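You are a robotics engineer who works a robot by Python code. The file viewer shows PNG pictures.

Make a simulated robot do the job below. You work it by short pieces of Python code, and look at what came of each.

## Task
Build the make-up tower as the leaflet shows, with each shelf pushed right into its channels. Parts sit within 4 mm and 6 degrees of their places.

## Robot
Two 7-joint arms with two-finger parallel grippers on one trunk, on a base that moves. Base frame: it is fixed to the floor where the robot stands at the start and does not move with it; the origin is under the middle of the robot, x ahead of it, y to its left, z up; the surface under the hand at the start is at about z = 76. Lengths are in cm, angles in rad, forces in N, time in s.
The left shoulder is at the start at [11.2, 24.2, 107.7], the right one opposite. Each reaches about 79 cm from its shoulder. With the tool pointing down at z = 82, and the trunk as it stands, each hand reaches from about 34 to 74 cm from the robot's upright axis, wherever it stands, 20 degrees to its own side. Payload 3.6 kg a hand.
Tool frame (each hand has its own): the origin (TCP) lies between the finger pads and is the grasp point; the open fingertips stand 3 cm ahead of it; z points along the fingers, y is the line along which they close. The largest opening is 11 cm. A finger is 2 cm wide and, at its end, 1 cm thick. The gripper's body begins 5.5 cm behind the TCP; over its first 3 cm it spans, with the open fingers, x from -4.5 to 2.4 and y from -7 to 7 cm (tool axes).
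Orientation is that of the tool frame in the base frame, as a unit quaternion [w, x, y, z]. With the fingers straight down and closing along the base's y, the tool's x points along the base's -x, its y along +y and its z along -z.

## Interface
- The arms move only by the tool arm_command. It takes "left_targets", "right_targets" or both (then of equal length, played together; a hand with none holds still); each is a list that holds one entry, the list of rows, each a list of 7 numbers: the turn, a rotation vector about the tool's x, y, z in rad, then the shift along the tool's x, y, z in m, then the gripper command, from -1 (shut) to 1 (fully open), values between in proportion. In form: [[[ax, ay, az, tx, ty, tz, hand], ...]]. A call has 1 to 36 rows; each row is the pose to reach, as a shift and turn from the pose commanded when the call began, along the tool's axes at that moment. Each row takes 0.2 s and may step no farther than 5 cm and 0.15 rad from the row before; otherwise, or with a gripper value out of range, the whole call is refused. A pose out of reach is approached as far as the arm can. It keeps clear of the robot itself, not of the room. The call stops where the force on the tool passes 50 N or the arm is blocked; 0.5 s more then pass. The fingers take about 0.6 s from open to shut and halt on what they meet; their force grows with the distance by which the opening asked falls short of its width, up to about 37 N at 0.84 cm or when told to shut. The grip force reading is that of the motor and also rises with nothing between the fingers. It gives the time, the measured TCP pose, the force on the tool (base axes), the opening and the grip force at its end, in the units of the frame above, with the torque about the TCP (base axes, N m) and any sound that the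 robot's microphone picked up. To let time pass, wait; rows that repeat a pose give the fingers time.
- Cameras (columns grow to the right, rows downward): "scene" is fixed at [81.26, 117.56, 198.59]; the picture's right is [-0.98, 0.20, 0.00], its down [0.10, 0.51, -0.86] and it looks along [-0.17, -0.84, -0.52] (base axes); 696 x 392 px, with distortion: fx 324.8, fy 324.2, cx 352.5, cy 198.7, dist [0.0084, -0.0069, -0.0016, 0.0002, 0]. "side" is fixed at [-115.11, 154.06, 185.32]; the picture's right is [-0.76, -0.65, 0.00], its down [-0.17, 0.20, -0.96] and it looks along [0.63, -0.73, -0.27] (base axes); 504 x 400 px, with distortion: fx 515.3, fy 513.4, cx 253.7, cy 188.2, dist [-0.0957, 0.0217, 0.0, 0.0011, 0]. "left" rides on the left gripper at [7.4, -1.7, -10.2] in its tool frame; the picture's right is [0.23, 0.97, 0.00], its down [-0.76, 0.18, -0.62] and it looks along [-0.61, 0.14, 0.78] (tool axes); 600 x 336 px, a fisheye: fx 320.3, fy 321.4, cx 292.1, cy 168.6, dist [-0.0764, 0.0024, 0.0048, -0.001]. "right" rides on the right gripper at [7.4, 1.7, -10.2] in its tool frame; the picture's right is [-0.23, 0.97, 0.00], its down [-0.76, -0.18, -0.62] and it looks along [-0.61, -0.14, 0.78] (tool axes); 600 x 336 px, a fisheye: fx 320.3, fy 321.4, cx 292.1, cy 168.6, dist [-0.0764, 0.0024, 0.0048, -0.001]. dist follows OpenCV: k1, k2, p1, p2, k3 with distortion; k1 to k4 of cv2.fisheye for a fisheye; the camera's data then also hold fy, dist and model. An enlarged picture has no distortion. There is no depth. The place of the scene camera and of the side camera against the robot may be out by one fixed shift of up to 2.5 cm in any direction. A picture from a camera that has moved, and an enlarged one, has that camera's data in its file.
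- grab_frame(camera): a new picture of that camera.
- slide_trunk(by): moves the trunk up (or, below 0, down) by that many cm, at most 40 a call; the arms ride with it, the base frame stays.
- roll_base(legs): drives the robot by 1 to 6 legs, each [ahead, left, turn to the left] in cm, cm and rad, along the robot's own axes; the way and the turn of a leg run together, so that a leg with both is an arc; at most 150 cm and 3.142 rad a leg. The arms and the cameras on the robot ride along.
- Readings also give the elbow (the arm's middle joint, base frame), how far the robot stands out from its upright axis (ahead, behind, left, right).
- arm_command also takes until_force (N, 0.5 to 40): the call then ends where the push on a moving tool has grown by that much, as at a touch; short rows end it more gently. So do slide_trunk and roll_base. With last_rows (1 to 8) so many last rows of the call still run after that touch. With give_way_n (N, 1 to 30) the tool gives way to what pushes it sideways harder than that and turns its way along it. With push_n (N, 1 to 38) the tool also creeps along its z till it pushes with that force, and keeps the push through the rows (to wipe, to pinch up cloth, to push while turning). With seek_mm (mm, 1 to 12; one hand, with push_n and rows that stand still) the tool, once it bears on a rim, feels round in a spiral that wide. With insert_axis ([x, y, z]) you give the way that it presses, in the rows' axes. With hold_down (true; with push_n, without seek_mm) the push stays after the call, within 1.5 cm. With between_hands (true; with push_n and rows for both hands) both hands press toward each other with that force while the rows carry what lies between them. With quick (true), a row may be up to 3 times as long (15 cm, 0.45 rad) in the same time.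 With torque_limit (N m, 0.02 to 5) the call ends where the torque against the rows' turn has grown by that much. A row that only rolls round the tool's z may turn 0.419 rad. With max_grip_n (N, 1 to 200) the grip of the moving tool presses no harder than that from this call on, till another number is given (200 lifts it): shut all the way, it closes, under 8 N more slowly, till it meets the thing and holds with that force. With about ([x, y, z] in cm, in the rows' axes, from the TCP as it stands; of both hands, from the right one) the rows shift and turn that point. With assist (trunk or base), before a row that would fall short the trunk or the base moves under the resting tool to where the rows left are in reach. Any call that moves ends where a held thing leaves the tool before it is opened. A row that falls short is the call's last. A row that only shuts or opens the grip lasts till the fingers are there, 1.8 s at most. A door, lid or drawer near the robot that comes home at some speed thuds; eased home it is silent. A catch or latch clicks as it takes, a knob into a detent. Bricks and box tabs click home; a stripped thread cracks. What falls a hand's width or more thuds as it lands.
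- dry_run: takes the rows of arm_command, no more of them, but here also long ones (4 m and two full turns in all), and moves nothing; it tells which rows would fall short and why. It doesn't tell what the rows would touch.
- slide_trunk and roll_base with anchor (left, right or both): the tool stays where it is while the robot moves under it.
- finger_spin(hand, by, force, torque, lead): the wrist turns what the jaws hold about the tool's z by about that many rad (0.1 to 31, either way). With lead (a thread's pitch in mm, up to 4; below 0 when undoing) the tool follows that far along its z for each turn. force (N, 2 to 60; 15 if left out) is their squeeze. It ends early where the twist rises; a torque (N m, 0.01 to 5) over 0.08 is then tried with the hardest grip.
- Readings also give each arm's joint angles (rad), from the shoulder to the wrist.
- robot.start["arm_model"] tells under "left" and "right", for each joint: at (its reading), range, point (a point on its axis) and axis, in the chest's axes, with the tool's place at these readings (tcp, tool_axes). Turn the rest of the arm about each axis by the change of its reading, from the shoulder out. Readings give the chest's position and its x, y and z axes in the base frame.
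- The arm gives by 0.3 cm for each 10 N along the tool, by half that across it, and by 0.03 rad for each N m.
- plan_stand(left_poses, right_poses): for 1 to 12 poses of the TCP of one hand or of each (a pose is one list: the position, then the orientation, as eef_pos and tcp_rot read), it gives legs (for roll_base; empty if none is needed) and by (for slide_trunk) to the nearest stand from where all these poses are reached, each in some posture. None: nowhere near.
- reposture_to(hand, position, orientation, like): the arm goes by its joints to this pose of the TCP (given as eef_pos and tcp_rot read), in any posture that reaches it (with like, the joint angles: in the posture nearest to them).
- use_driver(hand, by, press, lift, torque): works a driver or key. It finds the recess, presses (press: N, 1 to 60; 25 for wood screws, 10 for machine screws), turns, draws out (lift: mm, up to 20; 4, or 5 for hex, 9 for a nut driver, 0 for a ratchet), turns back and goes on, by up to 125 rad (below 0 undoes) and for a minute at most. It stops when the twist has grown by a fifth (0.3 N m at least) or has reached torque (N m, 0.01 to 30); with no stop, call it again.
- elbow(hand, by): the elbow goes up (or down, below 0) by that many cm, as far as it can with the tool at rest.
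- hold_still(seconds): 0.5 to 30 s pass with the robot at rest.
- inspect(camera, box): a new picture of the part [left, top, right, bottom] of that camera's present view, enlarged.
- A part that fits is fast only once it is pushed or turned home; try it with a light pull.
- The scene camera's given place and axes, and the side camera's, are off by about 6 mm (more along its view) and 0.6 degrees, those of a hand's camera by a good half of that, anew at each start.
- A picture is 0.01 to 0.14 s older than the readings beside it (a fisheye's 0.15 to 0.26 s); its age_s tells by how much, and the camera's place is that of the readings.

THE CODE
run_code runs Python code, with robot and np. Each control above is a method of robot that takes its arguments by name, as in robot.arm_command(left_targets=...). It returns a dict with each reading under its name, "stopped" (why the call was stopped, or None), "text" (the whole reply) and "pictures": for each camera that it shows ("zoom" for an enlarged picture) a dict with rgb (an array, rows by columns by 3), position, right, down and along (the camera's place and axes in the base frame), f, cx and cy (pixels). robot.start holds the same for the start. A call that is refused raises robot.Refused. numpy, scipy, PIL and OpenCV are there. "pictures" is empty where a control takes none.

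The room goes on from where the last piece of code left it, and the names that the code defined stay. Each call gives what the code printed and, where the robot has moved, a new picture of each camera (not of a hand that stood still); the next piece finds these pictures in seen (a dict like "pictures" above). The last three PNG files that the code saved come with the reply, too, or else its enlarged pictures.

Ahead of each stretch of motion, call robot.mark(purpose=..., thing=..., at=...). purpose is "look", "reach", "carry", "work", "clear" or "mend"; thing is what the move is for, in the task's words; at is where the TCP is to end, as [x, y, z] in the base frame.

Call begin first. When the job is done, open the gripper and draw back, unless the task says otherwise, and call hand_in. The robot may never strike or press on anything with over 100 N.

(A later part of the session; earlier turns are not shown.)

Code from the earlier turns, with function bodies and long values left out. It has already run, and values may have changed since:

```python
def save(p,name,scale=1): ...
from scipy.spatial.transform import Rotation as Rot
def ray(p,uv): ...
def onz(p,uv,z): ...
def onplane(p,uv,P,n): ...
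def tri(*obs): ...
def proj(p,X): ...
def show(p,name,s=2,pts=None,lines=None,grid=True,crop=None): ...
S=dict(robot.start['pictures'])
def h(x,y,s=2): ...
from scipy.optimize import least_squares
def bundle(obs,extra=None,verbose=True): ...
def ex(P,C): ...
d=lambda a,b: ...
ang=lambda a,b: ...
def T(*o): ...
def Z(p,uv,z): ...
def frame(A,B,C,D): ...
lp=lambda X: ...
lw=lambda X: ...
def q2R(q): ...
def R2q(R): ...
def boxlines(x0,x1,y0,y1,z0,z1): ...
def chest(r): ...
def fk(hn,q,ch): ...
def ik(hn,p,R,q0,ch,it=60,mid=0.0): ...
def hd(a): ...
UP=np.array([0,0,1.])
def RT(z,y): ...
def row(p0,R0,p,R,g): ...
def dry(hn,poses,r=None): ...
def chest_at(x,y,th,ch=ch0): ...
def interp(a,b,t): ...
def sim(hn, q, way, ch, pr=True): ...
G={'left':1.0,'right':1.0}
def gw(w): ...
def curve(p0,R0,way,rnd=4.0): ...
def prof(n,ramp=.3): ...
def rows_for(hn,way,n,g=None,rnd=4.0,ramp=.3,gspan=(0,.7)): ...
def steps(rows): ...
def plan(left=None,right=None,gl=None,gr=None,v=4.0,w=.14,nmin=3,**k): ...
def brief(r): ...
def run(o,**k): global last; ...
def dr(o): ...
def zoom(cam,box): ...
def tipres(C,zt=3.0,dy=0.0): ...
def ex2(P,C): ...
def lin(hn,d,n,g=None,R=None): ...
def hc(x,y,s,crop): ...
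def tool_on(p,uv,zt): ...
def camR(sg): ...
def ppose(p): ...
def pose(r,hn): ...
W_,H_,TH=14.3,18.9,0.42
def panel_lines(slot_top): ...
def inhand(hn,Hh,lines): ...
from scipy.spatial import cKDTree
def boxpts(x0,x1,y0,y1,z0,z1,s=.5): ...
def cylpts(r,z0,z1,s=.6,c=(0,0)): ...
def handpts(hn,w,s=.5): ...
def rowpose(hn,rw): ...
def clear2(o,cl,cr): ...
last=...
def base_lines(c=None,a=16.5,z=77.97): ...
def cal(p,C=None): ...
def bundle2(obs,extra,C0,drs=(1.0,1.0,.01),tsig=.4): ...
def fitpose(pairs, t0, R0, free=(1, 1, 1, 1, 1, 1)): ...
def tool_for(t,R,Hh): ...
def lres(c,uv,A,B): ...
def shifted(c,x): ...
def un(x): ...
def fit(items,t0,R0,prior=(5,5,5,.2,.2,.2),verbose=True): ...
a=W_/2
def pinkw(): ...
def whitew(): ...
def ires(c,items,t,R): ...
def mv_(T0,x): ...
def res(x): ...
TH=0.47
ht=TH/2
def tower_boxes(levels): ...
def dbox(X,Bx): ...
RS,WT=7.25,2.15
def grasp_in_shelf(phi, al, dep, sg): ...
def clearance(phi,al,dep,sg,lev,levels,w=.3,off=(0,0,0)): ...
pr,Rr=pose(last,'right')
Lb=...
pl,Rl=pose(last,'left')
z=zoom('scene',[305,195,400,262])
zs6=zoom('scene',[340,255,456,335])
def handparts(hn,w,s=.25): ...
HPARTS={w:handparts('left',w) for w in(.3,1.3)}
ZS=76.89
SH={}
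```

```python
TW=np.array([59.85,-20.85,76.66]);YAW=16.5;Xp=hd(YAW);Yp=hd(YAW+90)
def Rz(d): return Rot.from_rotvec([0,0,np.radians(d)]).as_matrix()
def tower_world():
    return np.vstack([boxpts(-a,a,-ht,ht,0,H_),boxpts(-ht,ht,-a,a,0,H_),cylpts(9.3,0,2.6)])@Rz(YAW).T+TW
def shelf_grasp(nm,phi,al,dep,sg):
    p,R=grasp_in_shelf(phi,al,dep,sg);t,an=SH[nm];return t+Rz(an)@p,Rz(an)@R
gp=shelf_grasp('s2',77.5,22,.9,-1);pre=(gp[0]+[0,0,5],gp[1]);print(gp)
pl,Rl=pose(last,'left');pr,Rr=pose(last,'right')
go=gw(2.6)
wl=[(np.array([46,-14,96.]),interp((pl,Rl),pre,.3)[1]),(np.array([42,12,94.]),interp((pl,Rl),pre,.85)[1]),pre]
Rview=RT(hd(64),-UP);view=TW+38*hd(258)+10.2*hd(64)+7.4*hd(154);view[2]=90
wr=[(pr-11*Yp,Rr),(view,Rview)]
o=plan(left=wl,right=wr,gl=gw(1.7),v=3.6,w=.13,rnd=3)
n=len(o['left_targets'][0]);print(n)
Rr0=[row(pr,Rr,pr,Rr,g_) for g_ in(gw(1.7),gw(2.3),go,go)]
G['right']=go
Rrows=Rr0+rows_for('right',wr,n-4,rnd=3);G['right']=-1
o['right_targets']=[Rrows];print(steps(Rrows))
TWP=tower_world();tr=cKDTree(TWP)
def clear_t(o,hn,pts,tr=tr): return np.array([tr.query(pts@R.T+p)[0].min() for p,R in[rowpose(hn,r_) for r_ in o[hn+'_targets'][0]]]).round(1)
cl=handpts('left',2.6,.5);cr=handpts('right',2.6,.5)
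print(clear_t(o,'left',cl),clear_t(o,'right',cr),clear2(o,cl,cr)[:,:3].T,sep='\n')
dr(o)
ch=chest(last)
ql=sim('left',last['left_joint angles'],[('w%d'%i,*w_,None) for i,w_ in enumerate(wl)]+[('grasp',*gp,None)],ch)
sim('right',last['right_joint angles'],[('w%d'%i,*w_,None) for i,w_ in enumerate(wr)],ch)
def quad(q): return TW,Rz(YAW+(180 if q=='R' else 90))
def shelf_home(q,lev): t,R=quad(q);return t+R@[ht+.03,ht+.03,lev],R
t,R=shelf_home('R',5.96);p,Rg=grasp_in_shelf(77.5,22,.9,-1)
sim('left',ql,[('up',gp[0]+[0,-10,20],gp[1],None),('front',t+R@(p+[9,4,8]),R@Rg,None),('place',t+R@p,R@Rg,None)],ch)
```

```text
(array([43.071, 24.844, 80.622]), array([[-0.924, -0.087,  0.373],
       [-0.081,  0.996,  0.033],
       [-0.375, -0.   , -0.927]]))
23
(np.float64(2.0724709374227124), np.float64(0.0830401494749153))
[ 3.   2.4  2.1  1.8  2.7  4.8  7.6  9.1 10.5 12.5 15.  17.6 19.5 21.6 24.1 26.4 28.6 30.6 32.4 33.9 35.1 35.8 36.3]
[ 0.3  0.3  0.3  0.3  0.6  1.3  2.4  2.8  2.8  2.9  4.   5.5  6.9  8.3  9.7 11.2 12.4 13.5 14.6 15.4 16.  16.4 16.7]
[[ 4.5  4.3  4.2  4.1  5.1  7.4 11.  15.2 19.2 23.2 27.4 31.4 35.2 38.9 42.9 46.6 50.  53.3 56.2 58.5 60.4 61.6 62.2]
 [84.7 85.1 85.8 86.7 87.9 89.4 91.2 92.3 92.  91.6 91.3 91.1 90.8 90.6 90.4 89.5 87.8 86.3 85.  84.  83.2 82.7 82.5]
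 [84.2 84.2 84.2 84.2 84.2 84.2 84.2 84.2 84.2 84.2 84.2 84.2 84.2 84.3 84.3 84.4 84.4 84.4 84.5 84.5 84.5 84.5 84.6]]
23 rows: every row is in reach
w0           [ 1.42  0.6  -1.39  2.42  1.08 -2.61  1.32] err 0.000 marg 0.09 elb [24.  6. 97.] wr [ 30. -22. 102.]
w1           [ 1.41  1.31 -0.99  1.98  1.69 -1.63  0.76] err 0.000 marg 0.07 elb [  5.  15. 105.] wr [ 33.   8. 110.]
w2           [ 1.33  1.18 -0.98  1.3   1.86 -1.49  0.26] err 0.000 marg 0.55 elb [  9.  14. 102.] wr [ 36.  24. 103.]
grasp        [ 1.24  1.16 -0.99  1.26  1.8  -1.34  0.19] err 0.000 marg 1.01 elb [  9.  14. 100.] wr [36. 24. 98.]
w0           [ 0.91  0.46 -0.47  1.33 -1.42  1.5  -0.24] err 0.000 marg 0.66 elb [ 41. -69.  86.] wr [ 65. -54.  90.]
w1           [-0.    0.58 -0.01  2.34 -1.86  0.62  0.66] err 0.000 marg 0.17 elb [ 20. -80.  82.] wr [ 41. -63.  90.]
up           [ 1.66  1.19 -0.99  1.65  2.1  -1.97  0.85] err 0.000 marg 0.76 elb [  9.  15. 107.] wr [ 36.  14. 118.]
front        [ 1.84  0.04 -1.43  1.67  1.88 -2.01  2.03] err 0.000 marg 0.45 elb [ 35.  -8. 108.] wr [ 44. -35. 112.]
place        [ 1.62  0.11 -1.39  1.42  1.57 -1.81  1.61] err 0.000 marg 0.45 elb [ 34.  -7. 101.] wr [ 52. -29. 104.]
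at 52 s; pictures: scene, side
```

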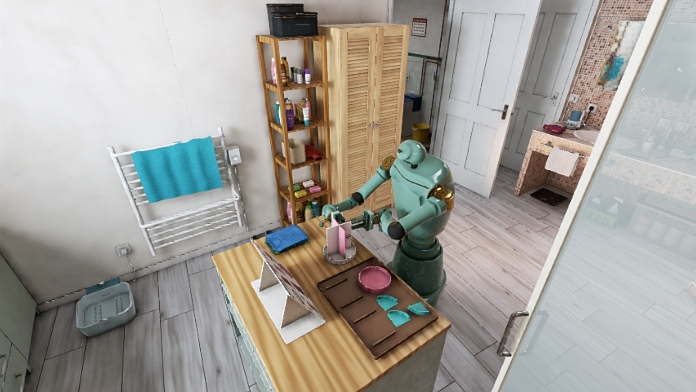

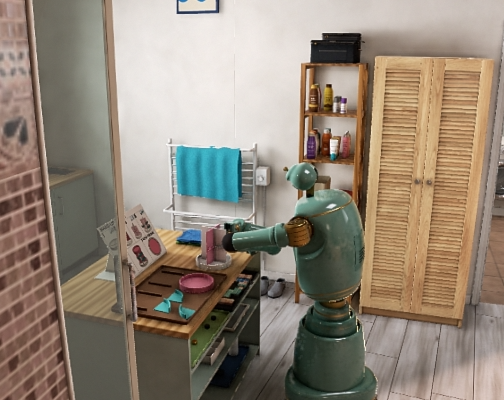

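```python
wl[0]=(np.array([45,-15,96.]),wl[0][1])
o2=plan(left=wl,gl=gw(1.7),v=3.6,w=.13,rnd=3,nmin=n);assert len(o2['left_targets'][0])==n
o['left_targets']=o2['left_targets'];print(clear_t(o,'left',cl)[:6],robot.dry_run(**o)['text'])
robot.mark(purpose='reach',thing='first shelf (right hand lets go of the white panel and draws back)',at=list(map(float,pre[0])))
r=run(o)
arc=lambda r_,z_,p0=0,p1=90:np.array([[r_*np.cos(t),r_*np.sin(t),z_] for t in np.radians(np.linspace(p0,p1,20))])
RO=7.42
def shelf_lines(): return [np.vstack([[0,0,.3],arc(RO,.3),[0,0,.3]]),arc(RO,WT,5.5,84.5),arc(RO-.3,WT,5.5,84.5)]
def place(lines,t,R): return [l@R.T+t for l in lines]
zs2_=zoom('left',[170,0,420,200]);show(cal(zs2_),'a.png',lines=place(shelf_lines(),SH['s2'][0],Rz(SH['s2'][1])))
z=zoom('right',[150,0,450,130]);show(cal(z),'b.png')
```

```text
[3.  2.5 2.3 2.1 3.2 5.2] every row is in reach
t 57.6 stopped None
left [43.08, 24.87, 85.57] [0.192, -0.041, 0.981, 0.01] F [-1.3, 0.4, -0.4] T [0.01, 0.0, 0.03] w 1.67 gf 0.1 q [1.222, 1.155, -0.81, 1.302, 1.813, -1.552, 0.278] elb [8.9, 13.74, 100.78]
right [49.64, -45.28, 90.05] [-0.688, 0.689, -0.16, 0.161] F [0.3, 0.1, -0.4] T [0.01, 0.0, -0.01] w 2.58 gf 0.1 q [0.007, 0.592, -0.026, 2.353, -1.897, 0.606, 0.698] elb [20.0, -80.0, 81.41]
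left joints allow a turn about the tool's z of: [3.316, -2.618] | right joints allow a turn about the tool's z of: [2.793, -5.061] | robot x, y, heading: [0.99, -42.62, 0.296] | chest position: [9.73, -39.77, 107.91]
at 58 s; pictures: scene, right, left, side, a.png, b.png
```

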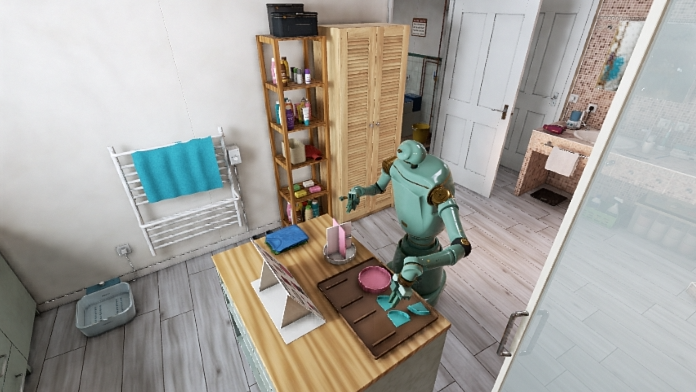

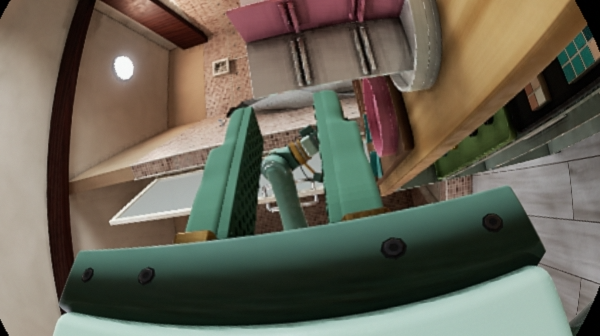

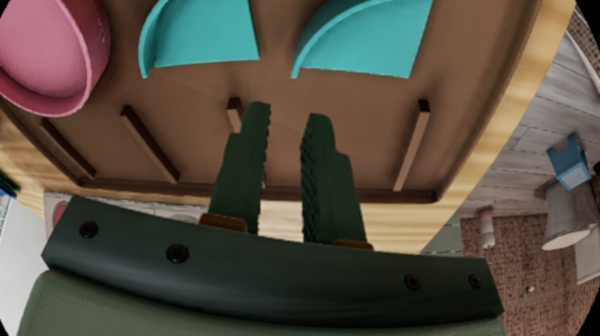

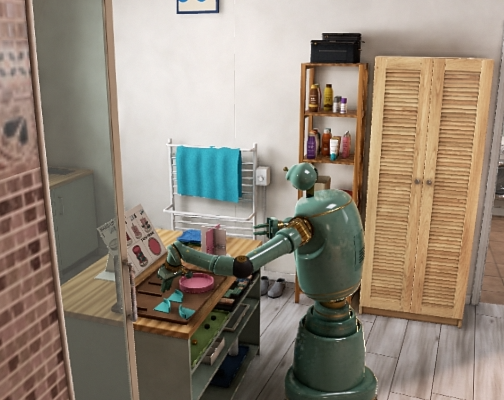

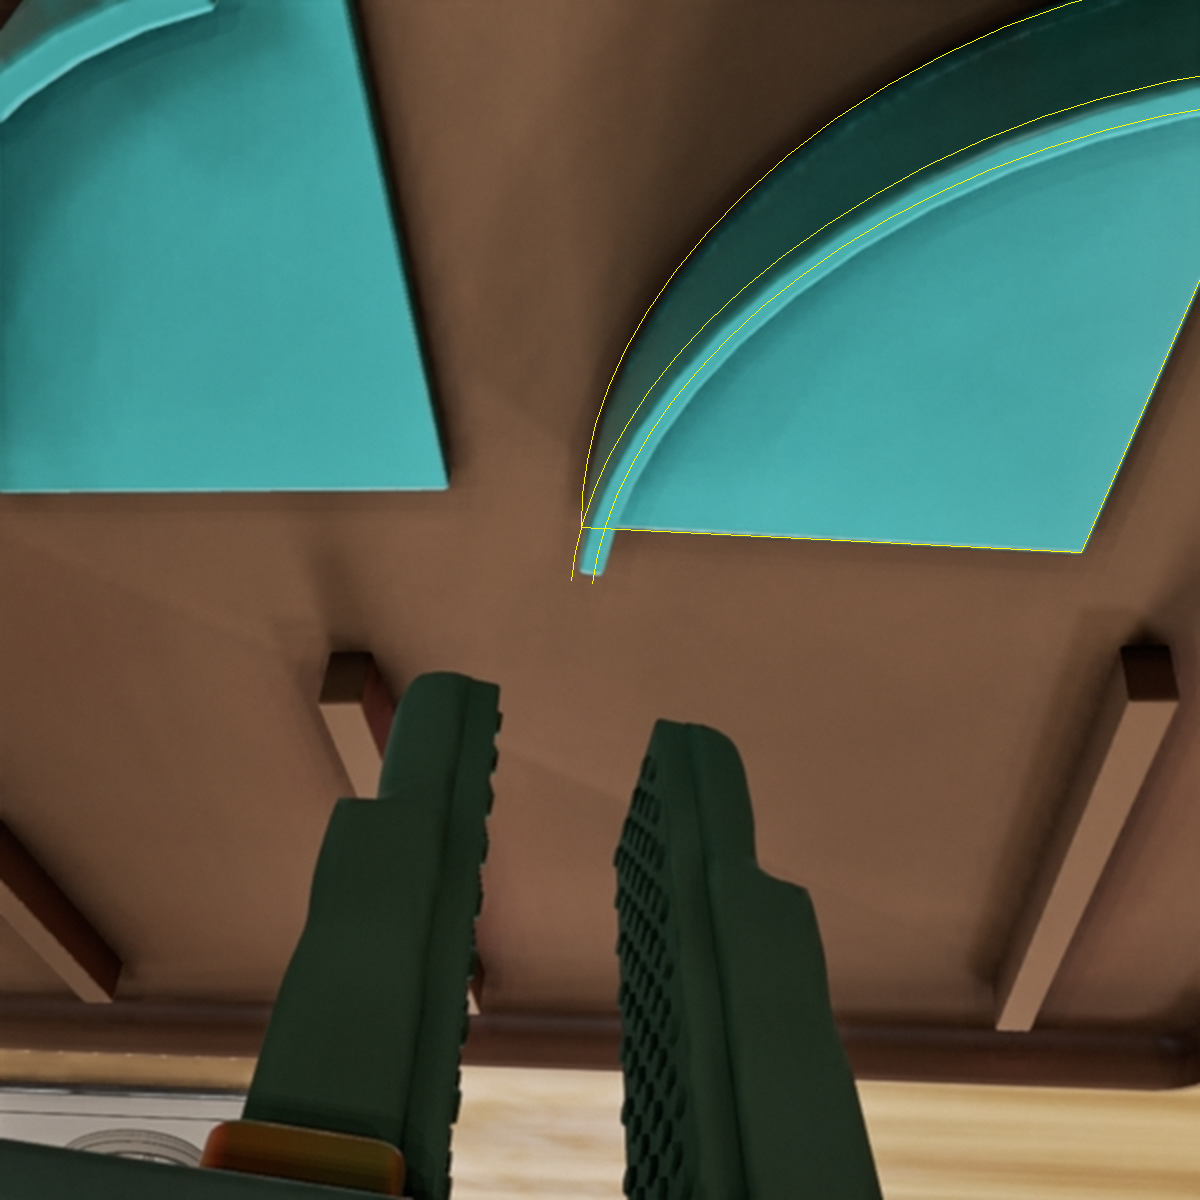

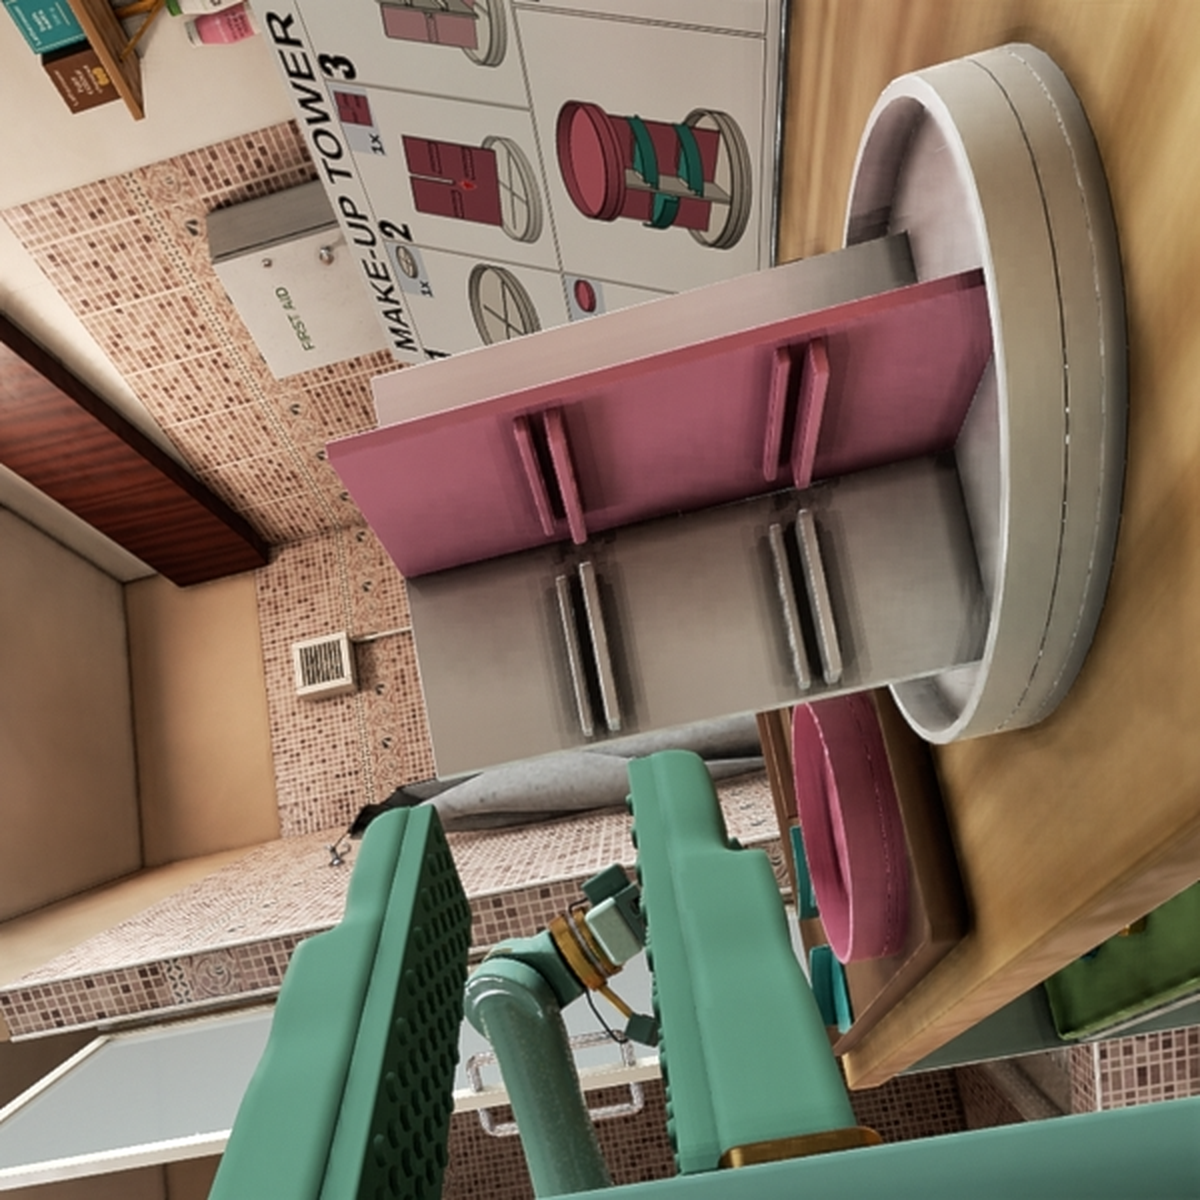

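```python
from scipy.ndimage import map_coordinates,gaussian_filter
def edges(c,lines,k=5,step=.25,thr=6,mask=None):
    im=gaussian_filter(c['rgb'].astype(float),(.7,.7,0));Hh,Ww=im.shape[:2];out=[]
    for li,Lx in enumerate(lines):
        for si in range(len(Lx)-1):
            A,Bq=Lx[si],Lx[si+1];n=max(1,int(np.linalg.norm(Bq-A)/step));ab=proj(c,np.array([A,Bq]));d=ab[1]-ab[0];d/=np.linalg.norm(d)+1e-9;nr=np.array([-d[1],d[0]])
            ts=(np.arange(n)+.5)/n
            for t,u in zip(ts,proj(c,A+np.outer(ts,Bq-A))):
                if not(k+1<u[0]<Ww-k-2 and k+1<u[1]<Hh-k-2):continue
                s_=np.arange(-k,k+.01,.25);q=u+np.outer(s_,nr)
                pr_=np.stack([np.mean([map_coordinates(im[...,ch_],[q[:,1]+e*d[1],q[:,0]+e*d[0]],order=1) for e in(-1.5,0,1.5)],0) for ch_ in range(3)],1)
                gr=np.linalg.norm(np.gradient(pr_,axis=0),axis=1)*4;gr=np.convolve(gr,np.ones(3)/3,'same');i=gr.argmax()
                if gr[i]<thr or i in(0,1,len(gr)-1,len(gr)-2):continue
                if mask is not None and not mask(q[i]):continue
                out.append((li,si,t,q[i],nr))
    return out
def efit(pics,model,x0,sig,ks=(8,4,2.5),fs=.6,**kw):
    # model(x)-> list (per picture) of lists of world polylines
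    x=np.array(x0,float);sig=np.array(sig,float)
    for k in ks:
        E=[edges(c,m,k,**kw) for c,m in zip(pics,model(x))]
        def res(y):
            r=[]
            for c,m,e in zip(pics,model(y),E):
                if not e:continue
                X=np.array([m[li][si]*(1-t)+m[li][si+1]*t for li,si,t,_,_ in e])
                r.append(((proj(c,X)-np.array([i[3] for i in e]))*np.array([i[4] for i in e])).sum(1))
            return np.concatenate(r+[(y-x0)/sig*.5])
        s=least_squares(res,x,loss='cauchy',f_scale=fs,x_scale=sig);x=s.x
    print('n',[len(e) for e in E],'med',np.median(np.abs(s.fun[:-len(x)])).round(2),'x',x);return x
T0=(SH['s2'][0],Rz(SH['s2'][1]))
zsB=zoom('left',[270,0,470,110]);zsc=zoom('scene',[360,295,476,360])
def sl(ro,wt,th,pe=6.0): return [np.array([[ro*.98,0,.3],[0,0,.3],[0,ro*.9,.3]]),arc(ro,wt,pe,90-pe),arc(ro-th,wt,pe,90-pe),arc(ro,0,3,70),np.array([ro*hd(90-pe)+UP*wt,(ro-th)*hd(90-pe)+UP*wt])]
def model(x):
    T_=mv_(T0,np.r_[x[:3],0,0,x[3]]);Ls=sl(*x[4:8]);T2=(T_[0]+x[8:11],T_[1])
    return [place(Ls,*T_),place(Ls,*T_),place([Ls[0],Ls[1],arc(x[4],0,0,0.01)],*T2)]
cs=[cal(zs2_),cal(zsB),cal(zsc)]
x=efit(cs,model,np.r_[0,0,0,0,7.35,2.15,.3,6,0,0,0],[.3,.3,.1,.03,.1,.1,.05,1,.2,.2,.05])
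for c,m,nm in zip(cs[1:],model(x)[1:],'ab'): show(c,nm+'.png',lines=m,s=2 if nm=='a' else 4,crop=None if nm=='a' else (50,0,400,250))
```

```text
n [101, 115, 112] med 0.23 x [ 0.193  0.177 -0.26  -0.003  7.403  2.208  0.285  6.823 -0.13  -0.325  0.012]
at 58 s; pictures: a.png, b.png
```

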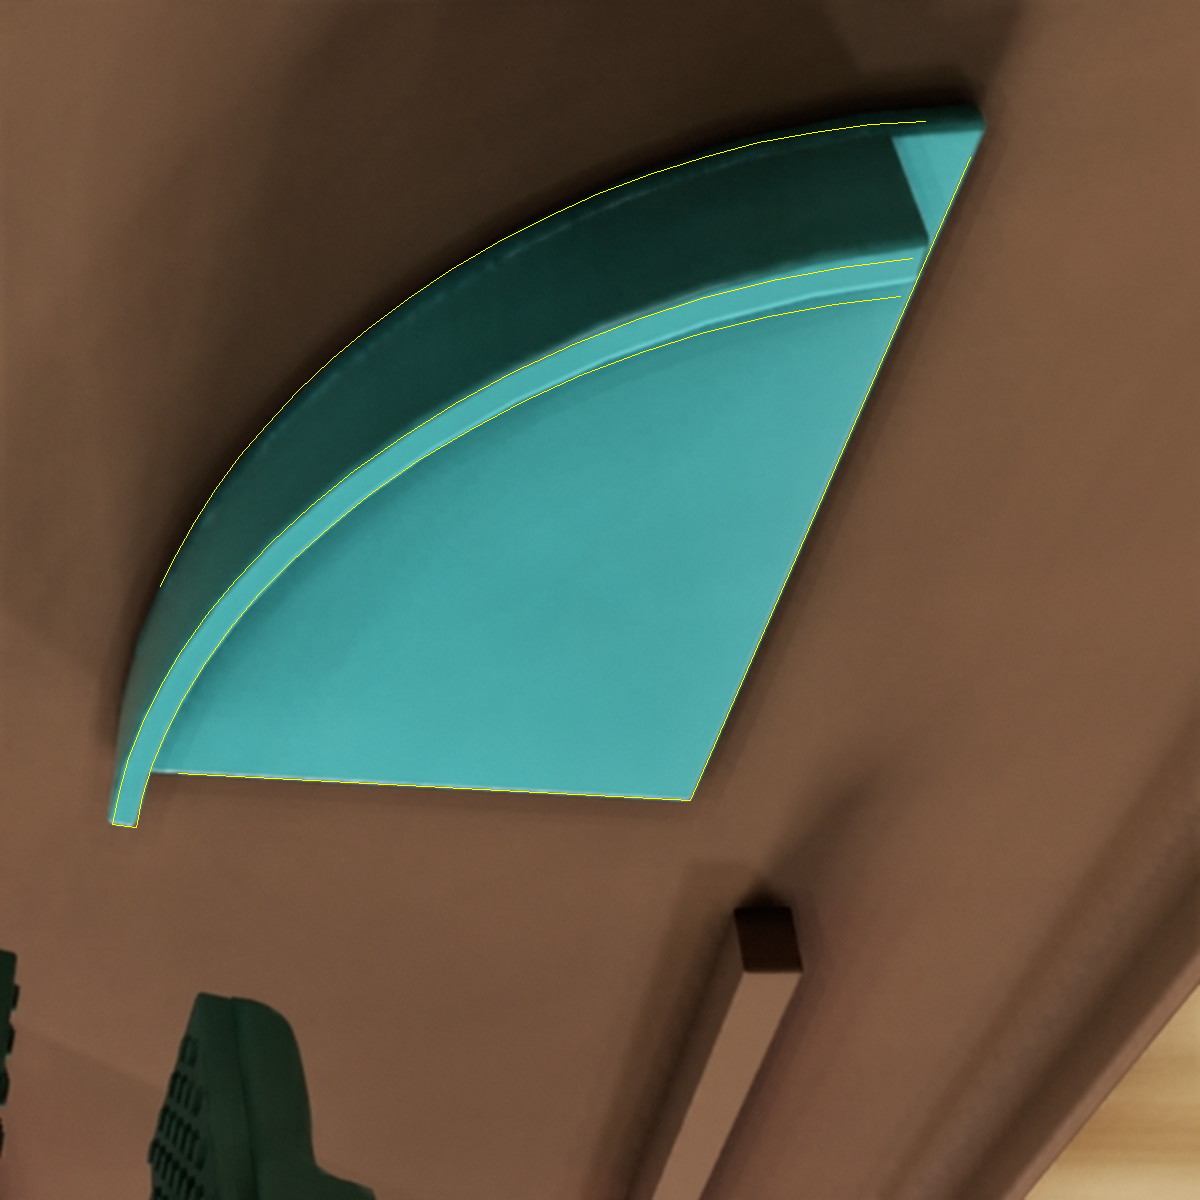

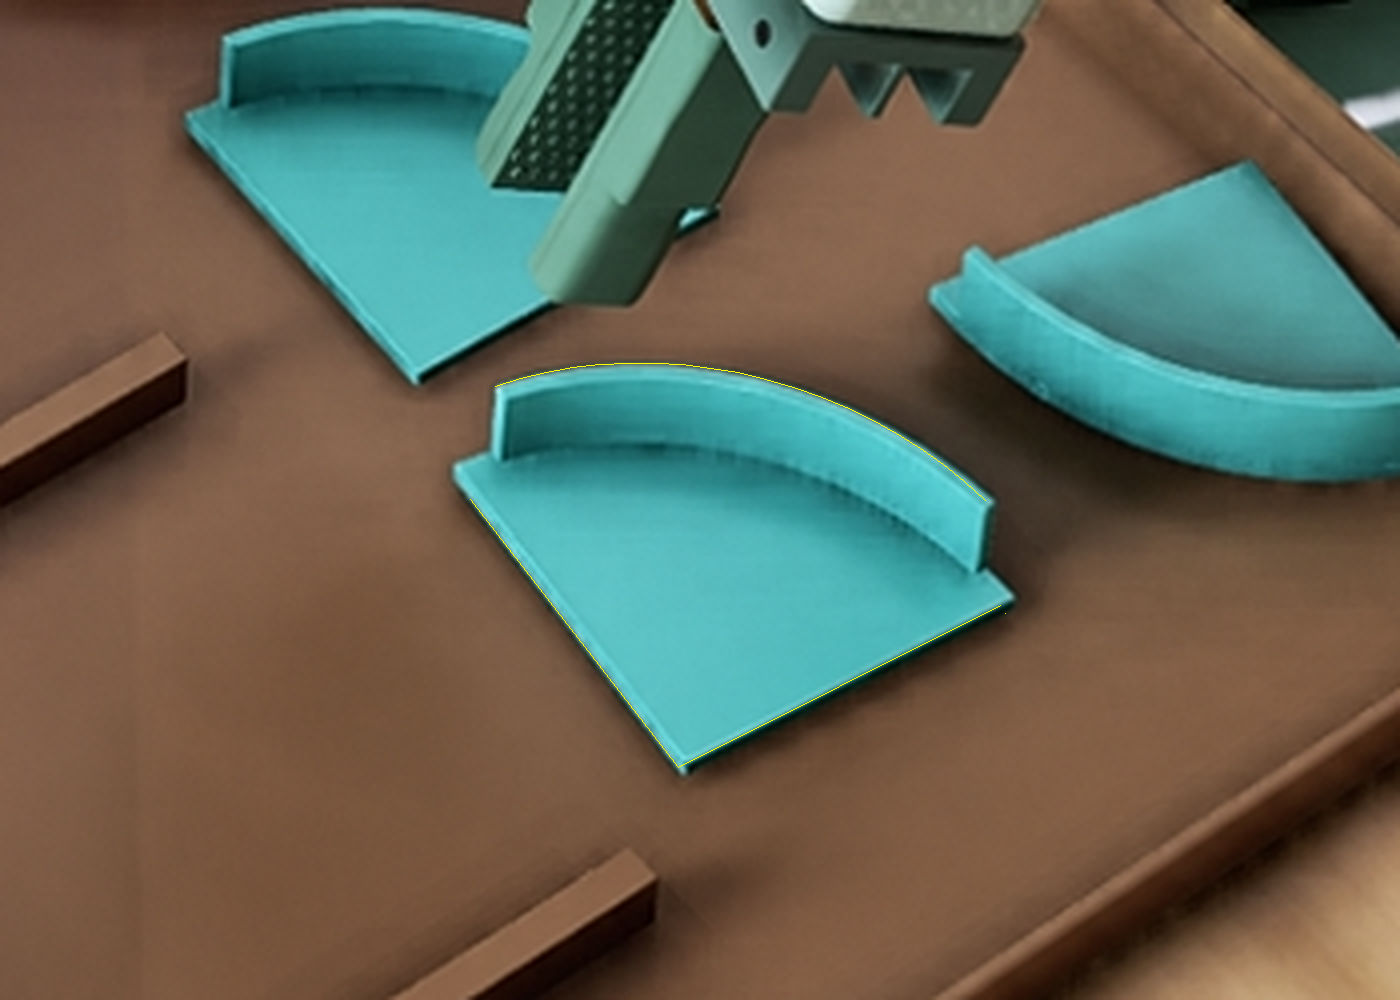

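```python
def arc2(ro,z_,c,e0,e1=None,n=20):
    e1=e0 if e1 is None else e1
    a0=np.arcsin((c+e0)/ro);a1=np.pi/2-np.arcsin((c+e1)/ro);t=np.linspace(a0,a1,n);return np.c_[ro*np.cos(t)-c,ro*np.sin(t)-c,np.full(n,z_)]
cB=cal(zsB);cS=cal(zsc)
def res(x):
    T_=mv_(T0,np.r_[x[:3],x[12:14],x[3]]);ro,wt,th,c,e,ft=x[4:10];T2=(T_[0]+[x[10],x[11],0],T_[1])
    f=arc2(ro,ft,c,0);w_o=arc2(ro,wt,c,e);w_i=arc2(ro-th,wt,c,e*(1-th/ro))
    r=ires(cB,[((691,800),[0,0,ft]),((985,130),f[0]),((975,105),f[0]-[0,0,ft]),((929,241),w_o[0]),((892,137),w_o[0]-[0,0,wt-ft]),((916,279),w_i[0]),((108,822),w_o[-1]),((134,825),w_i[-1]),((152,770),[0,0,ft],[0,5,ft])],*T_)
    for uv,arc_ in(((600,331),w_o),((400,437),w_o),((220,590),w_o),((600,361),w_i),((300,550),w_i)):
        q=proj(cB,arc2(ro if arc_ is w_o else ro-th,wt,c,e,n=400)@T_[1].T+T_[0]);dd=q-h(*uv);i=np.linalg.norm(dd,axis=1).argmin();tn=q[i+1]-q[i-1];tn/=np.linalg.norm(tn);r.append(dd[i]@[-tn[1],tn[0]])
    for uv,m in(((684,767),[0,0,ft]),((1014,597),f[0]),((454,466),f[-1]),((994,500),w_o[0]),((496,386),w_o[-1])):
        r+=list((proj(cS,T2[0]+T2[1]@m)[0]-hc(*uv,4,(50,0)))*2)
    return np.array(r+[x[2]/.15,x[12]/.006,x[13]/.006,(ft-.3)/.03])
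s=least_squares(res,np.r_[0,0,0,0,7.7,2.15,.3,.3,.75,.3,0,0,0,0],loss='soft_l1');print(s.fun.round(1),s.x)
```

```text
[-0.3 -0.   0.1 -1.3  0.9  1.6 -0.   0.9 -1.2 -1.5  0.1  0.4  0.8  0.1 -1.   0.1  0.   1.3  0.4 -2.4 -0.1 -0.   0.1 -2.7 -0.1 -0.2  0.  -0.5  0.3
  2.  -0.4  1.  -1.3  0.4  0.2  1.3] [ 0.101  0.103 -0.19  -0.004  7.749  2.118  0.272  0.325  0.758  0.34  -0.153 -0.281  0.002  0.001]
at 58 s; pictures: none, as the robot has not moved
```

```python
RO,WT,WTH,CO,WE,FT=7.75,2.12,.28,.325,.76,.33
Ts=mv_(T0,np.r_[s.x[:3],0,0,s.x[3]])
# shelf frame from now on: origin on the tower's axis, at the floor's underside
def to_axis(t,R): return t-R@[CO,CO,0],R
def shelf_lines():
    f=arc2(RO,FT,CO,0)+[CO,CO,0];wo=arc2(RO,WT,CO,WE)+[CO,CO,0];wi=arc2(RO-WTH,WT,CO,WE*.96)+[CO,CO,0]
    return [np.array([f[0],[CO,CO,FT],f[-1]]),wo,wi,f-[0,0,FT],np.array([wo[-1],wi[-1]]),np.array([wo[0],wi[0]]),np.array([wo[0],wo[0]-[0,0,WT-FT]]),np.array([wo[-1],wo[-1]-[0,0,WT-FT]])]
RS=RO-WTH/2
def clearance(phi,al,dep,sg,lev,levels,w=.3,off=(0,0,0)):
    p,R=grasp_in_shelf(phi,al,dep,sg);p=p+[0,0,lev+.1]+np.array(off);Bx=tower_boxes(levels)
    return {k:round(float(dbox(v@R.T+p,Bx)),2) for k,v in HPARTS[w].items()}
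for sg in(1,-1):
    out=[(min(c.values()),phi,al,sg,c) for phi in(72,74,75,76,77,78) for al in(14,16,18,20,22,24,26,28) for c in[clearance(phi,al,.9,sg,5.86,[5.86,12.86])]]
    out.sort(key=lambda x:-x[0])
    for o_ in out[:5]:print(o_)
S2=to_axis(*Ts);print(S2)
```

```text
(0.34, 75, 16, 1, {'fin': 0.5, 'house': 0.34, 'box': 3.3, 'cam': 1.7, 'wrist': 2.57})
(0.33, 76, 18, 1, {'fin': 0.39, 'house': 0.33, 'box': 3.31, 'cam': 1.61, 'wrist': 2.51})
(0.32, 76, 16, 1, {'fin': 0.38, 'house': 0.32, 'box': 3.39, 'cam': 1.78, 'wrist': 2.67})
(0.3, 77, 22, 1, {'fin': 0.3, 'house': 0.32, 'box': 3.29, 'cam': 1.6, 'wrist': 2.32})
(0.29, 77, 20, 1, {'fin': 0.29, 'house': 0.34, 'box': 3.34, 'cam': 1.57, 'wrist': 2.46})
(0.27, 77, 24, -1, {'fin': 0.32, 'house': 0.27, 'box': 0.59, 'cam': 7.06, 'wrist': 2.18})
(0.26, 77, 22, -1, {'fin': 0.3, 'house': 0.32, 'box': 0.26, 'cam': 6.97, 'wrist': 2.31})
(0.2, 76, 22, -1, {'fin': 0.42, 'house': 0.2, 'box': 0.36, 'cam': 6.88, 'wrist': 2.19})
(0.2, 76, 24, -1, {'fin': 0.43, 'house': 0.2, 'box': 0.69, 'cam': 7.01, 'wrist': 2.06})
(0.2, 78, 24, -1, {'fin': 0.2, 'house': 0.32, 'box': 0.49, 'cam': 7.11, 'wrist': 2.3})
(array([43.875, 32.674, 76.4  ]), array([[-0.955,  0.297,  0.   ],
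       [-0.297, -0.955,  0.   ],
       [ 0.   ,  0.   ,  1.   ]]))
at 58 s; pictures: none, as the robot has not moved
```

```python
PHI,AL,DP=76.7,23,.85
print(clearance(PHI,AL,DP,-1,5.86,[5.86,12.86]))
p,R=grasp_in_shelf(PHI,AL,DP,-1);gp=(S2[0]+S2[1]@p,S2[1]@R);print(gp,pose(last,'left')[0])
robot.mark(purpose='reach',thing='first shelf, by its wall',at=list(map(float,gp[0])))
o=plan(left=[(gp[0]+[0,0,2],gp[1]),gp],v=1.1,rnd=1)
rows=o['left_targets'][0];rows+=[rows[-1][:6]+[g_] for g_ in(rows[-1][6],-.8,-.9,-1,-1,-1)]
r=run(o)
zg=zoom('left',[250,0,480,180]);show(cal(zg),'a.png',lines=place(shelf_lines(),*S2))
```

```text
{'fin': 0.34, 'house': 0.29, 'box': 0.45, 'cam': 7.02, 'wrist': 2.22}
(array([43.235, 25.001, 80.431]), array([[-0.918, -0.07 ,  0.39 ],
       [-0.064,  0.998,  0.027],
       [-0.391,  0.   , -0.921]])) [43.153 24.81  85.523]
t 60.7 stopped None
left [43.17, 25.03, 80.32] [0.198, -0.037, 0.979, 0.007] F [0.7, -0.3, 0.5] T [-0.03, 0.0, -0.01] w 0.23 gf 37.3 q [1.147, 1.131, -0.853, 1.246, 1.765, -1.379, 0.168] elb [8.81, 13.37, 99.36]
right [49.65, -45.28, 90.05] [-0.688, 0.689, -0.16, 0.161] F [0.2, -1.0, 0.2] T [-0.01, -0.01, 0.0] w 2.58 gf 0.2 q [0.007, 0.592, -0.026, 2.353, -1.895, 0.606, 0.696] elb [20.0, -80.0, 81.41]
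left_mean force: [-0.26, 0.21, -0.13] | right_mean force: [0.08, 0.12, -0.15] | left joints allow a turn about the tool's z of: [3.142, -2.793] | robot x, y, heading: [0.99, -42.62, 0.296] | chest position: [9.72, -39.77, 107.94]
at 61 s; pictures: scene, left, side, a.png
```

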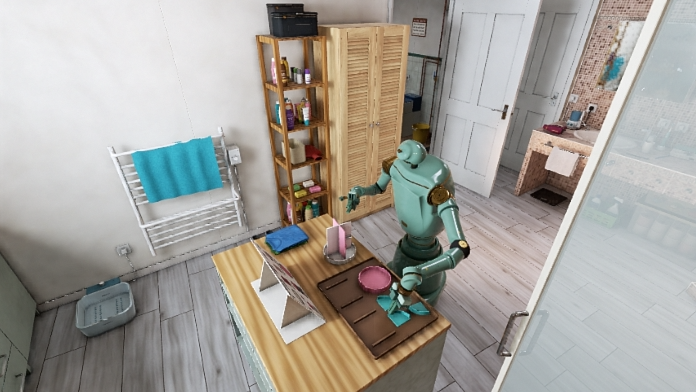

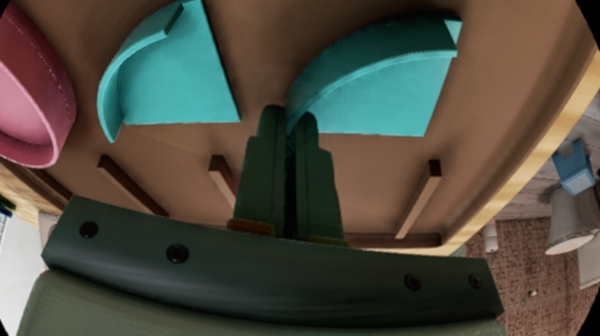

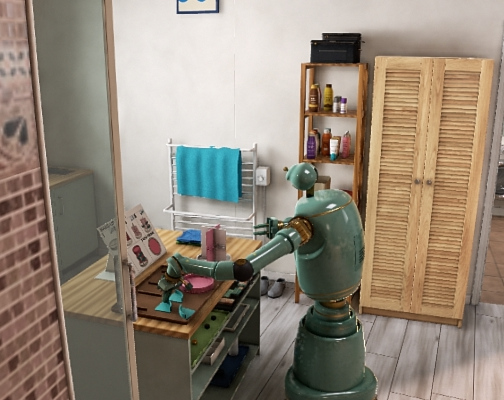

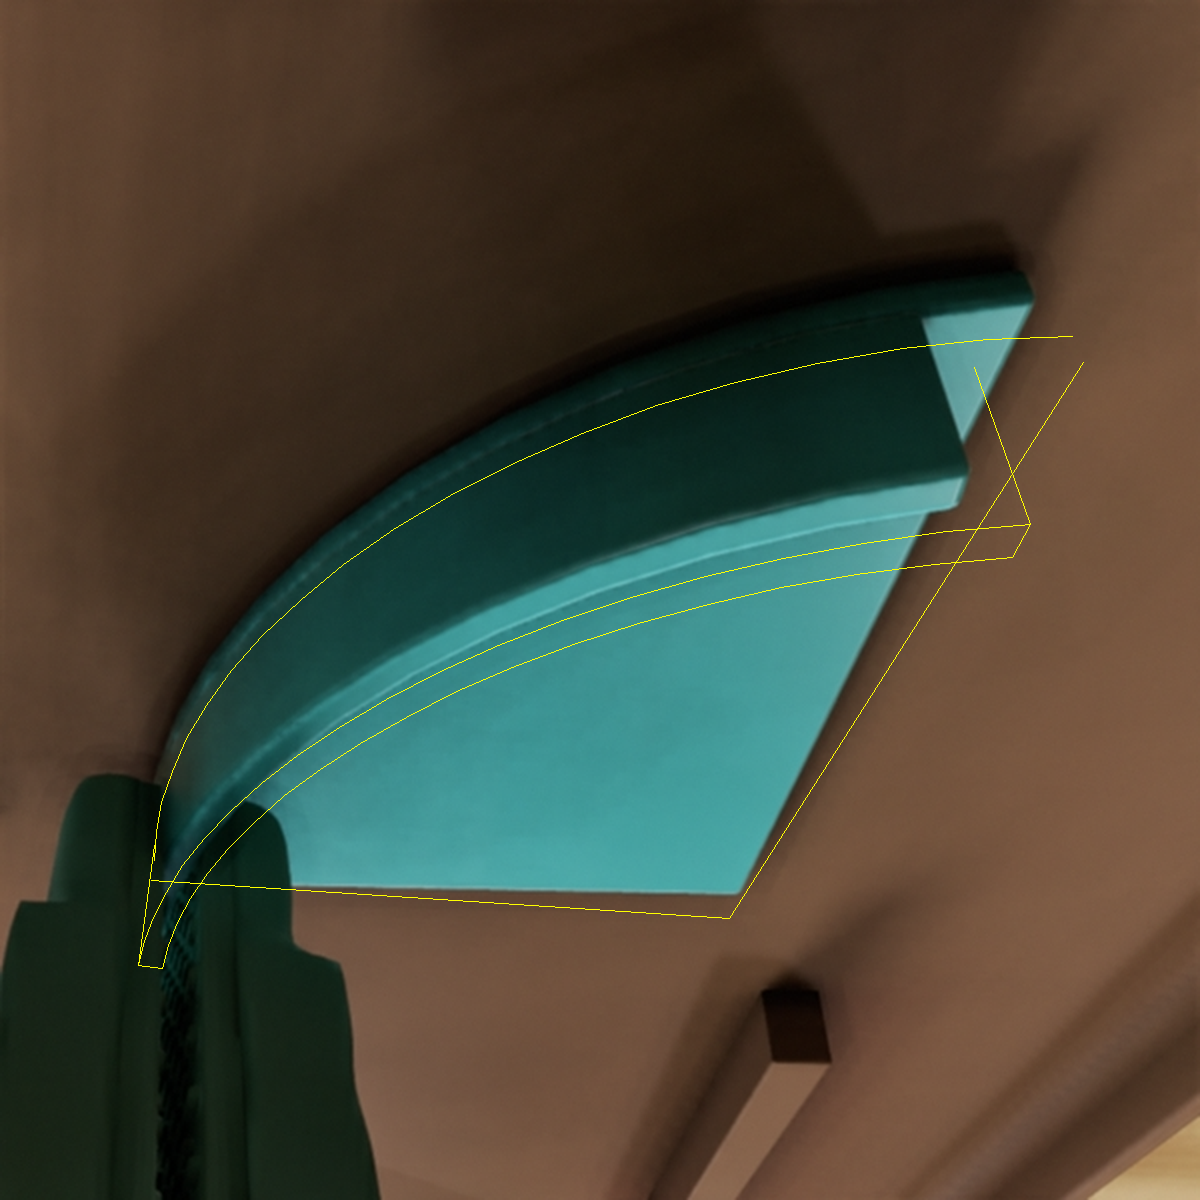

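```python
SL=shelf_lines();f0=SL[0][0];wo0=SL[1][0];wi0=SL[2][0];tipm=np.array([CO,CO,FT])
def fit_shelf(z,pts,T0,prior=(1,1,.15,.03,.03,.3),use=(0,1,2),**kw):
    M={'tip':[tipm],'Aft':[f0],'Afb':[f0-[0,0,FT]],'Awo':[wo0],'Awb':[wo0-[0,0,WT-FT]],'Awi':[wi0],'Bedge':[tipm,SL[0][2]],'Aedge':[tipm,f0],
       'Bft':[SL[0][2]],'Bfb':[SL[0][2]-[0,0,FT]],'Bwo':[SL[1][-1]],'Bwi':[SL[2][-1]],'Bwb':[SL[1][-1]-[0,0,WT-FT]],'Awib':[wi0-[0,0,WT-FT]],'Bwib':[SL[2][-1]-[0,0,WT-FT]]}
    return fit([(z,h(*uv),*M[k]) for k,uv in pts],*T0,prior=prior)
Sg=fit_shelf(zg,[('tip',(738,893)),('Aft',(1034,298)),('Afb',(1023,270)),('Awo',(968,471)),('Awb',(923,319)),('Awi',(955,507)),('Bedge',(292,886))],S2,prior=(1,1,.3,.05,.05,.3))
show(cal(zg),'a.png',lines=place(SL,*Sg))
pl,Rl=pose(last,'left');HS=((Sg[0]-pl)@Rl,Rl.T@Sg[1])
def tool_in(HS): return -HS[1].T@HS[0],HS[1].T
def describe(HS):
    p,R=tool_in(HS);tip=p+3*R[:,2];print('tips at',tip,'phi',np.degrees(np.arctan2(tip[1],tip[0])),'r',np.hypot(*tip[:2]),'closing dir',np.degrees(np.arctan2(-R[1,1],-R[0,1])),'y_z',R[2,1],'lean',np.degrees(np.arccos(-R[2,2])))
def clear_h(HS,lev,levels,off=(0,0,0),w=.3,rot=np.eye(3)):
    p,R=tool_in(HS);p=rot@p+[0,0,lev+.1]+np.array(off);R=rot@R;Bx=tower_boxes(levels)
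    return {k:round(float(dbox(v@R.T+p,Bx)),2) for k,v in HPARTS[w].items()}
describe(HS);print(clear_h(HS,5.86,[5.86,12.86]))
```

```text
res [ 0.3  0.3 -0.1  0.1  0.1  0.8  0.5  0.3 -2.5 -3.6  0.3 -0.  -0.4] dx [-0.499 -0.208 -0.015 -0.003  0.007  0.077]
tips at [1.797 7.288 1.157] phi 76.14835888448005 r 7.505781785703777 closing dir 72.62043648217623 y_z 0.0017026044134164163 lean 23.143451329637198
{'fin': 0.33, 'house': -0.23, 'box': 0.42, 'cam': 6.36, 'wrist': 1.73}
at 61 s; pictures: a.png
```

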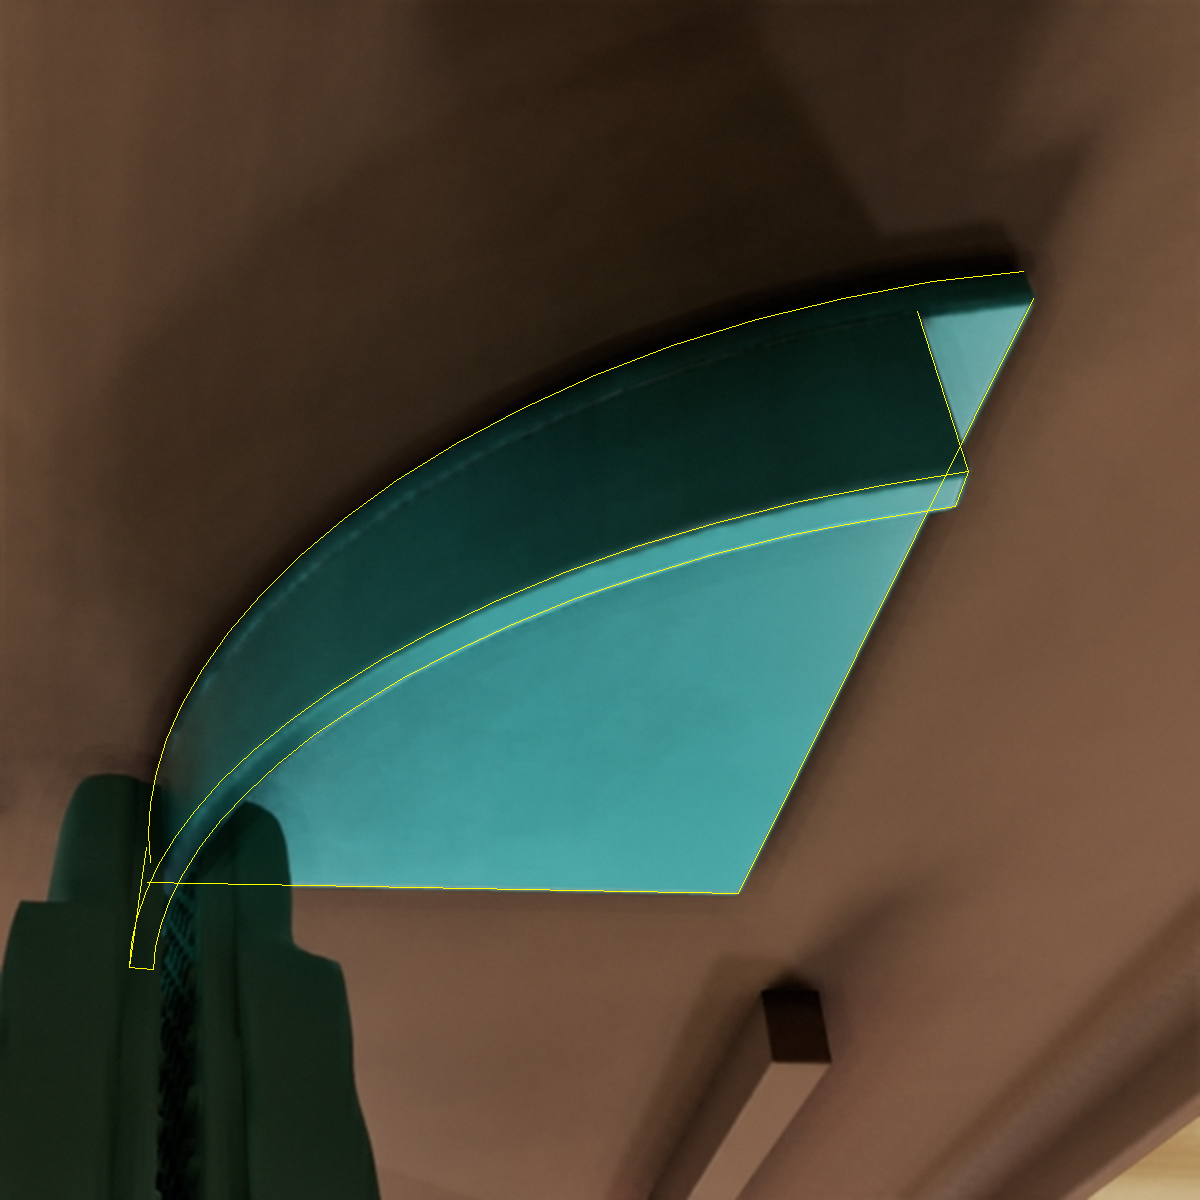

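```python
def shelf_pts():
    P_=[[x_,y_,z_] for x_ in np.arange(CO,RO,.4) for y_ in np.arange(CO,RO,.4) if np.hypot(x_,y_)<=RO for z_ in(0,FT)]
    return np.vstack([P_]+[arc2(RO,z_,CO,WE,n=30)+[CO,CO,0] for z_ in(0,1,WT)])
SP=shelf_pts()
def tower_world():
    pts=[boxpts(-a,a,-ht,ht,0,H_,.4),boxpts(-ht,ht,-a,a,0,H_,.4),cylpts(9.3,0,2.7)];out=[np.vstack(pts)@Rz(YAW).T+TW]
    for q,levs in(('R',[5.86,12.86]),('L',[9.36])):
        t,R=quad(q);out+=[boxpts(*b.T.ravel(),.3)@R.T+t for b in tower_boxes(levs)[2:]]
    return np.vstack(out)
tr=cKDTree(tower_world())
def at_quad(q,off,lev,HS,rot=np.eye(3)):
    t,R=quad(q);return tool_for(t+R@(np.array(off,float)+[0,0,lev]),R@rot,HS)
pl,Rl=pose(last,'left')
wl=[(pl+[0,-.5,7],Rl),at_quad('R',(12,-14,6),5.96,HS),at_quad('R',(11.5,2.8,2.5),5.96,HS),at_quad('R',(4,2.6,.2),5.96,HS),at_quad('R',(1.7,1.7,0),5.96,HS)]
o=plan(left=wl,v=3.8,rnd=3)
cl=np.vstack([handpts('left',.3,.4),SP@HS[1].T+HS[0]]);cr=handpts('right',2.6,.5)
print(clear_t(o,'left',cl,tr),clear2(o,cl,cr)[:,:2].T,sep='\n');dr(o)
```

```text
[34.9 35.1 35.4 35.8 35.2 33.4 30.6 27.4 24.3 21.4 18.8 16.6 15.  13.  11.4 10.1  7.9  5.8  5.   4.9  4.7  4.4  3.   2.   1.6  1.3  1.   0.8]
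[[62.  62.  61.9 61.7 60.9 58.9 55.8 52.2 48.6 45.  41.4 37.8 34.3 30.8 27.3 24.  20.6 17.1 13.4  9.7  6.3  4.1  3.6  4.2  4.9  5.7  6.4  6.8]
 [76.9 77.9 79.3 81.1 82.7 83.7 84.1 84.5 85.  85.4 85.9 86.3 86.8 87.2 87.7 88.1 88.4 87.9 87.1 86.4 85.7 84.9 84.2 83.5 83.1 82.8 82.7 82.6]]
28 rows: every row is in reach
at 61 s; pictures: scene, side
```

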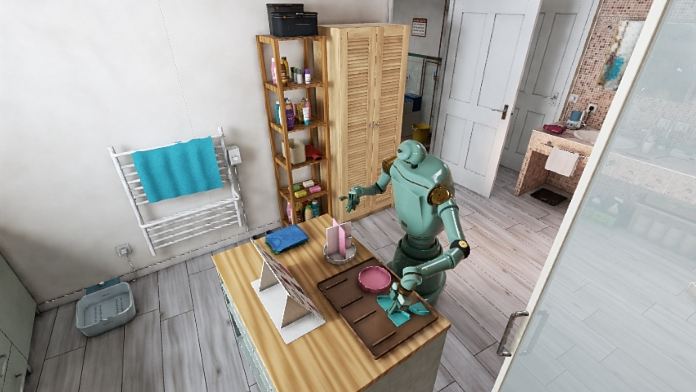

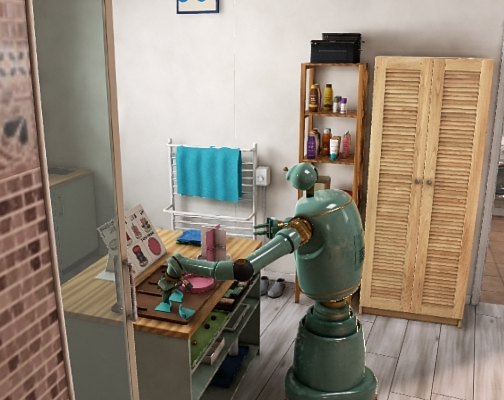

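```python
robot.mark(purpose='carry',thing='first shelf to the lowest channels',at=list(map(float,wl[-1][0])))
r=run(o)
def quad_lines(levels):
    Ls=[np.array([[a,ht,0.8],[a,ht,H_],[ht,ht,H_],[ht,a,H_],[ht,a,0.8]])]
    for b in tower_boxes(levels)[2:]: Ls+=boxlines(*b.T.ravel())
    return Ls
za=zoom('left',[230,0,520,220]);show(cal(za),'a.png',lines=place(quad_lines([5.86]),*quad('R'))+inhand('left',HS,SL))
zb=zoom('right',[320,0,410,90]);show(cal(zb),'b.png',lines=place(quad_lines([5.86]),*quad('R'))+inhand('left',HS,SL))
```

```text
t 66.8 stopped None
left [57.68, -30.35, 86.62] [0.202, 0.008, 0.979, -0.004] F [-1.1, 0.0, -0.3] T [-0.03, 0.01, 0.01] w 0.23 gf 36.9 q [1.541, 0.094, -1.302, 1.501, 1.518, -1.89, 1.592] elb [33.46, -7.4, 99.08]
right [49.66, -45.3, 90.04] [-0.688, 0.689, -0.16, 0.161] F [0.3, 0.4, -1.0] T [-0.02, -0.06, 0.0] w 2.58 gf 0.0 q [0.007, 0.592, -0.026, 2.351, -1.895, 0.606, 0.695] elb [20.16, -80.06, 81.62]
left joints allow a turn about the tool's z of: [4.538, -1.396] | robot x, y, heading: [0.99, -42.62, 0.296] | chest position: [9.72, -39.79, 107.97]
at 67 s; pictures: scene, left, side, a.png, b.png
```

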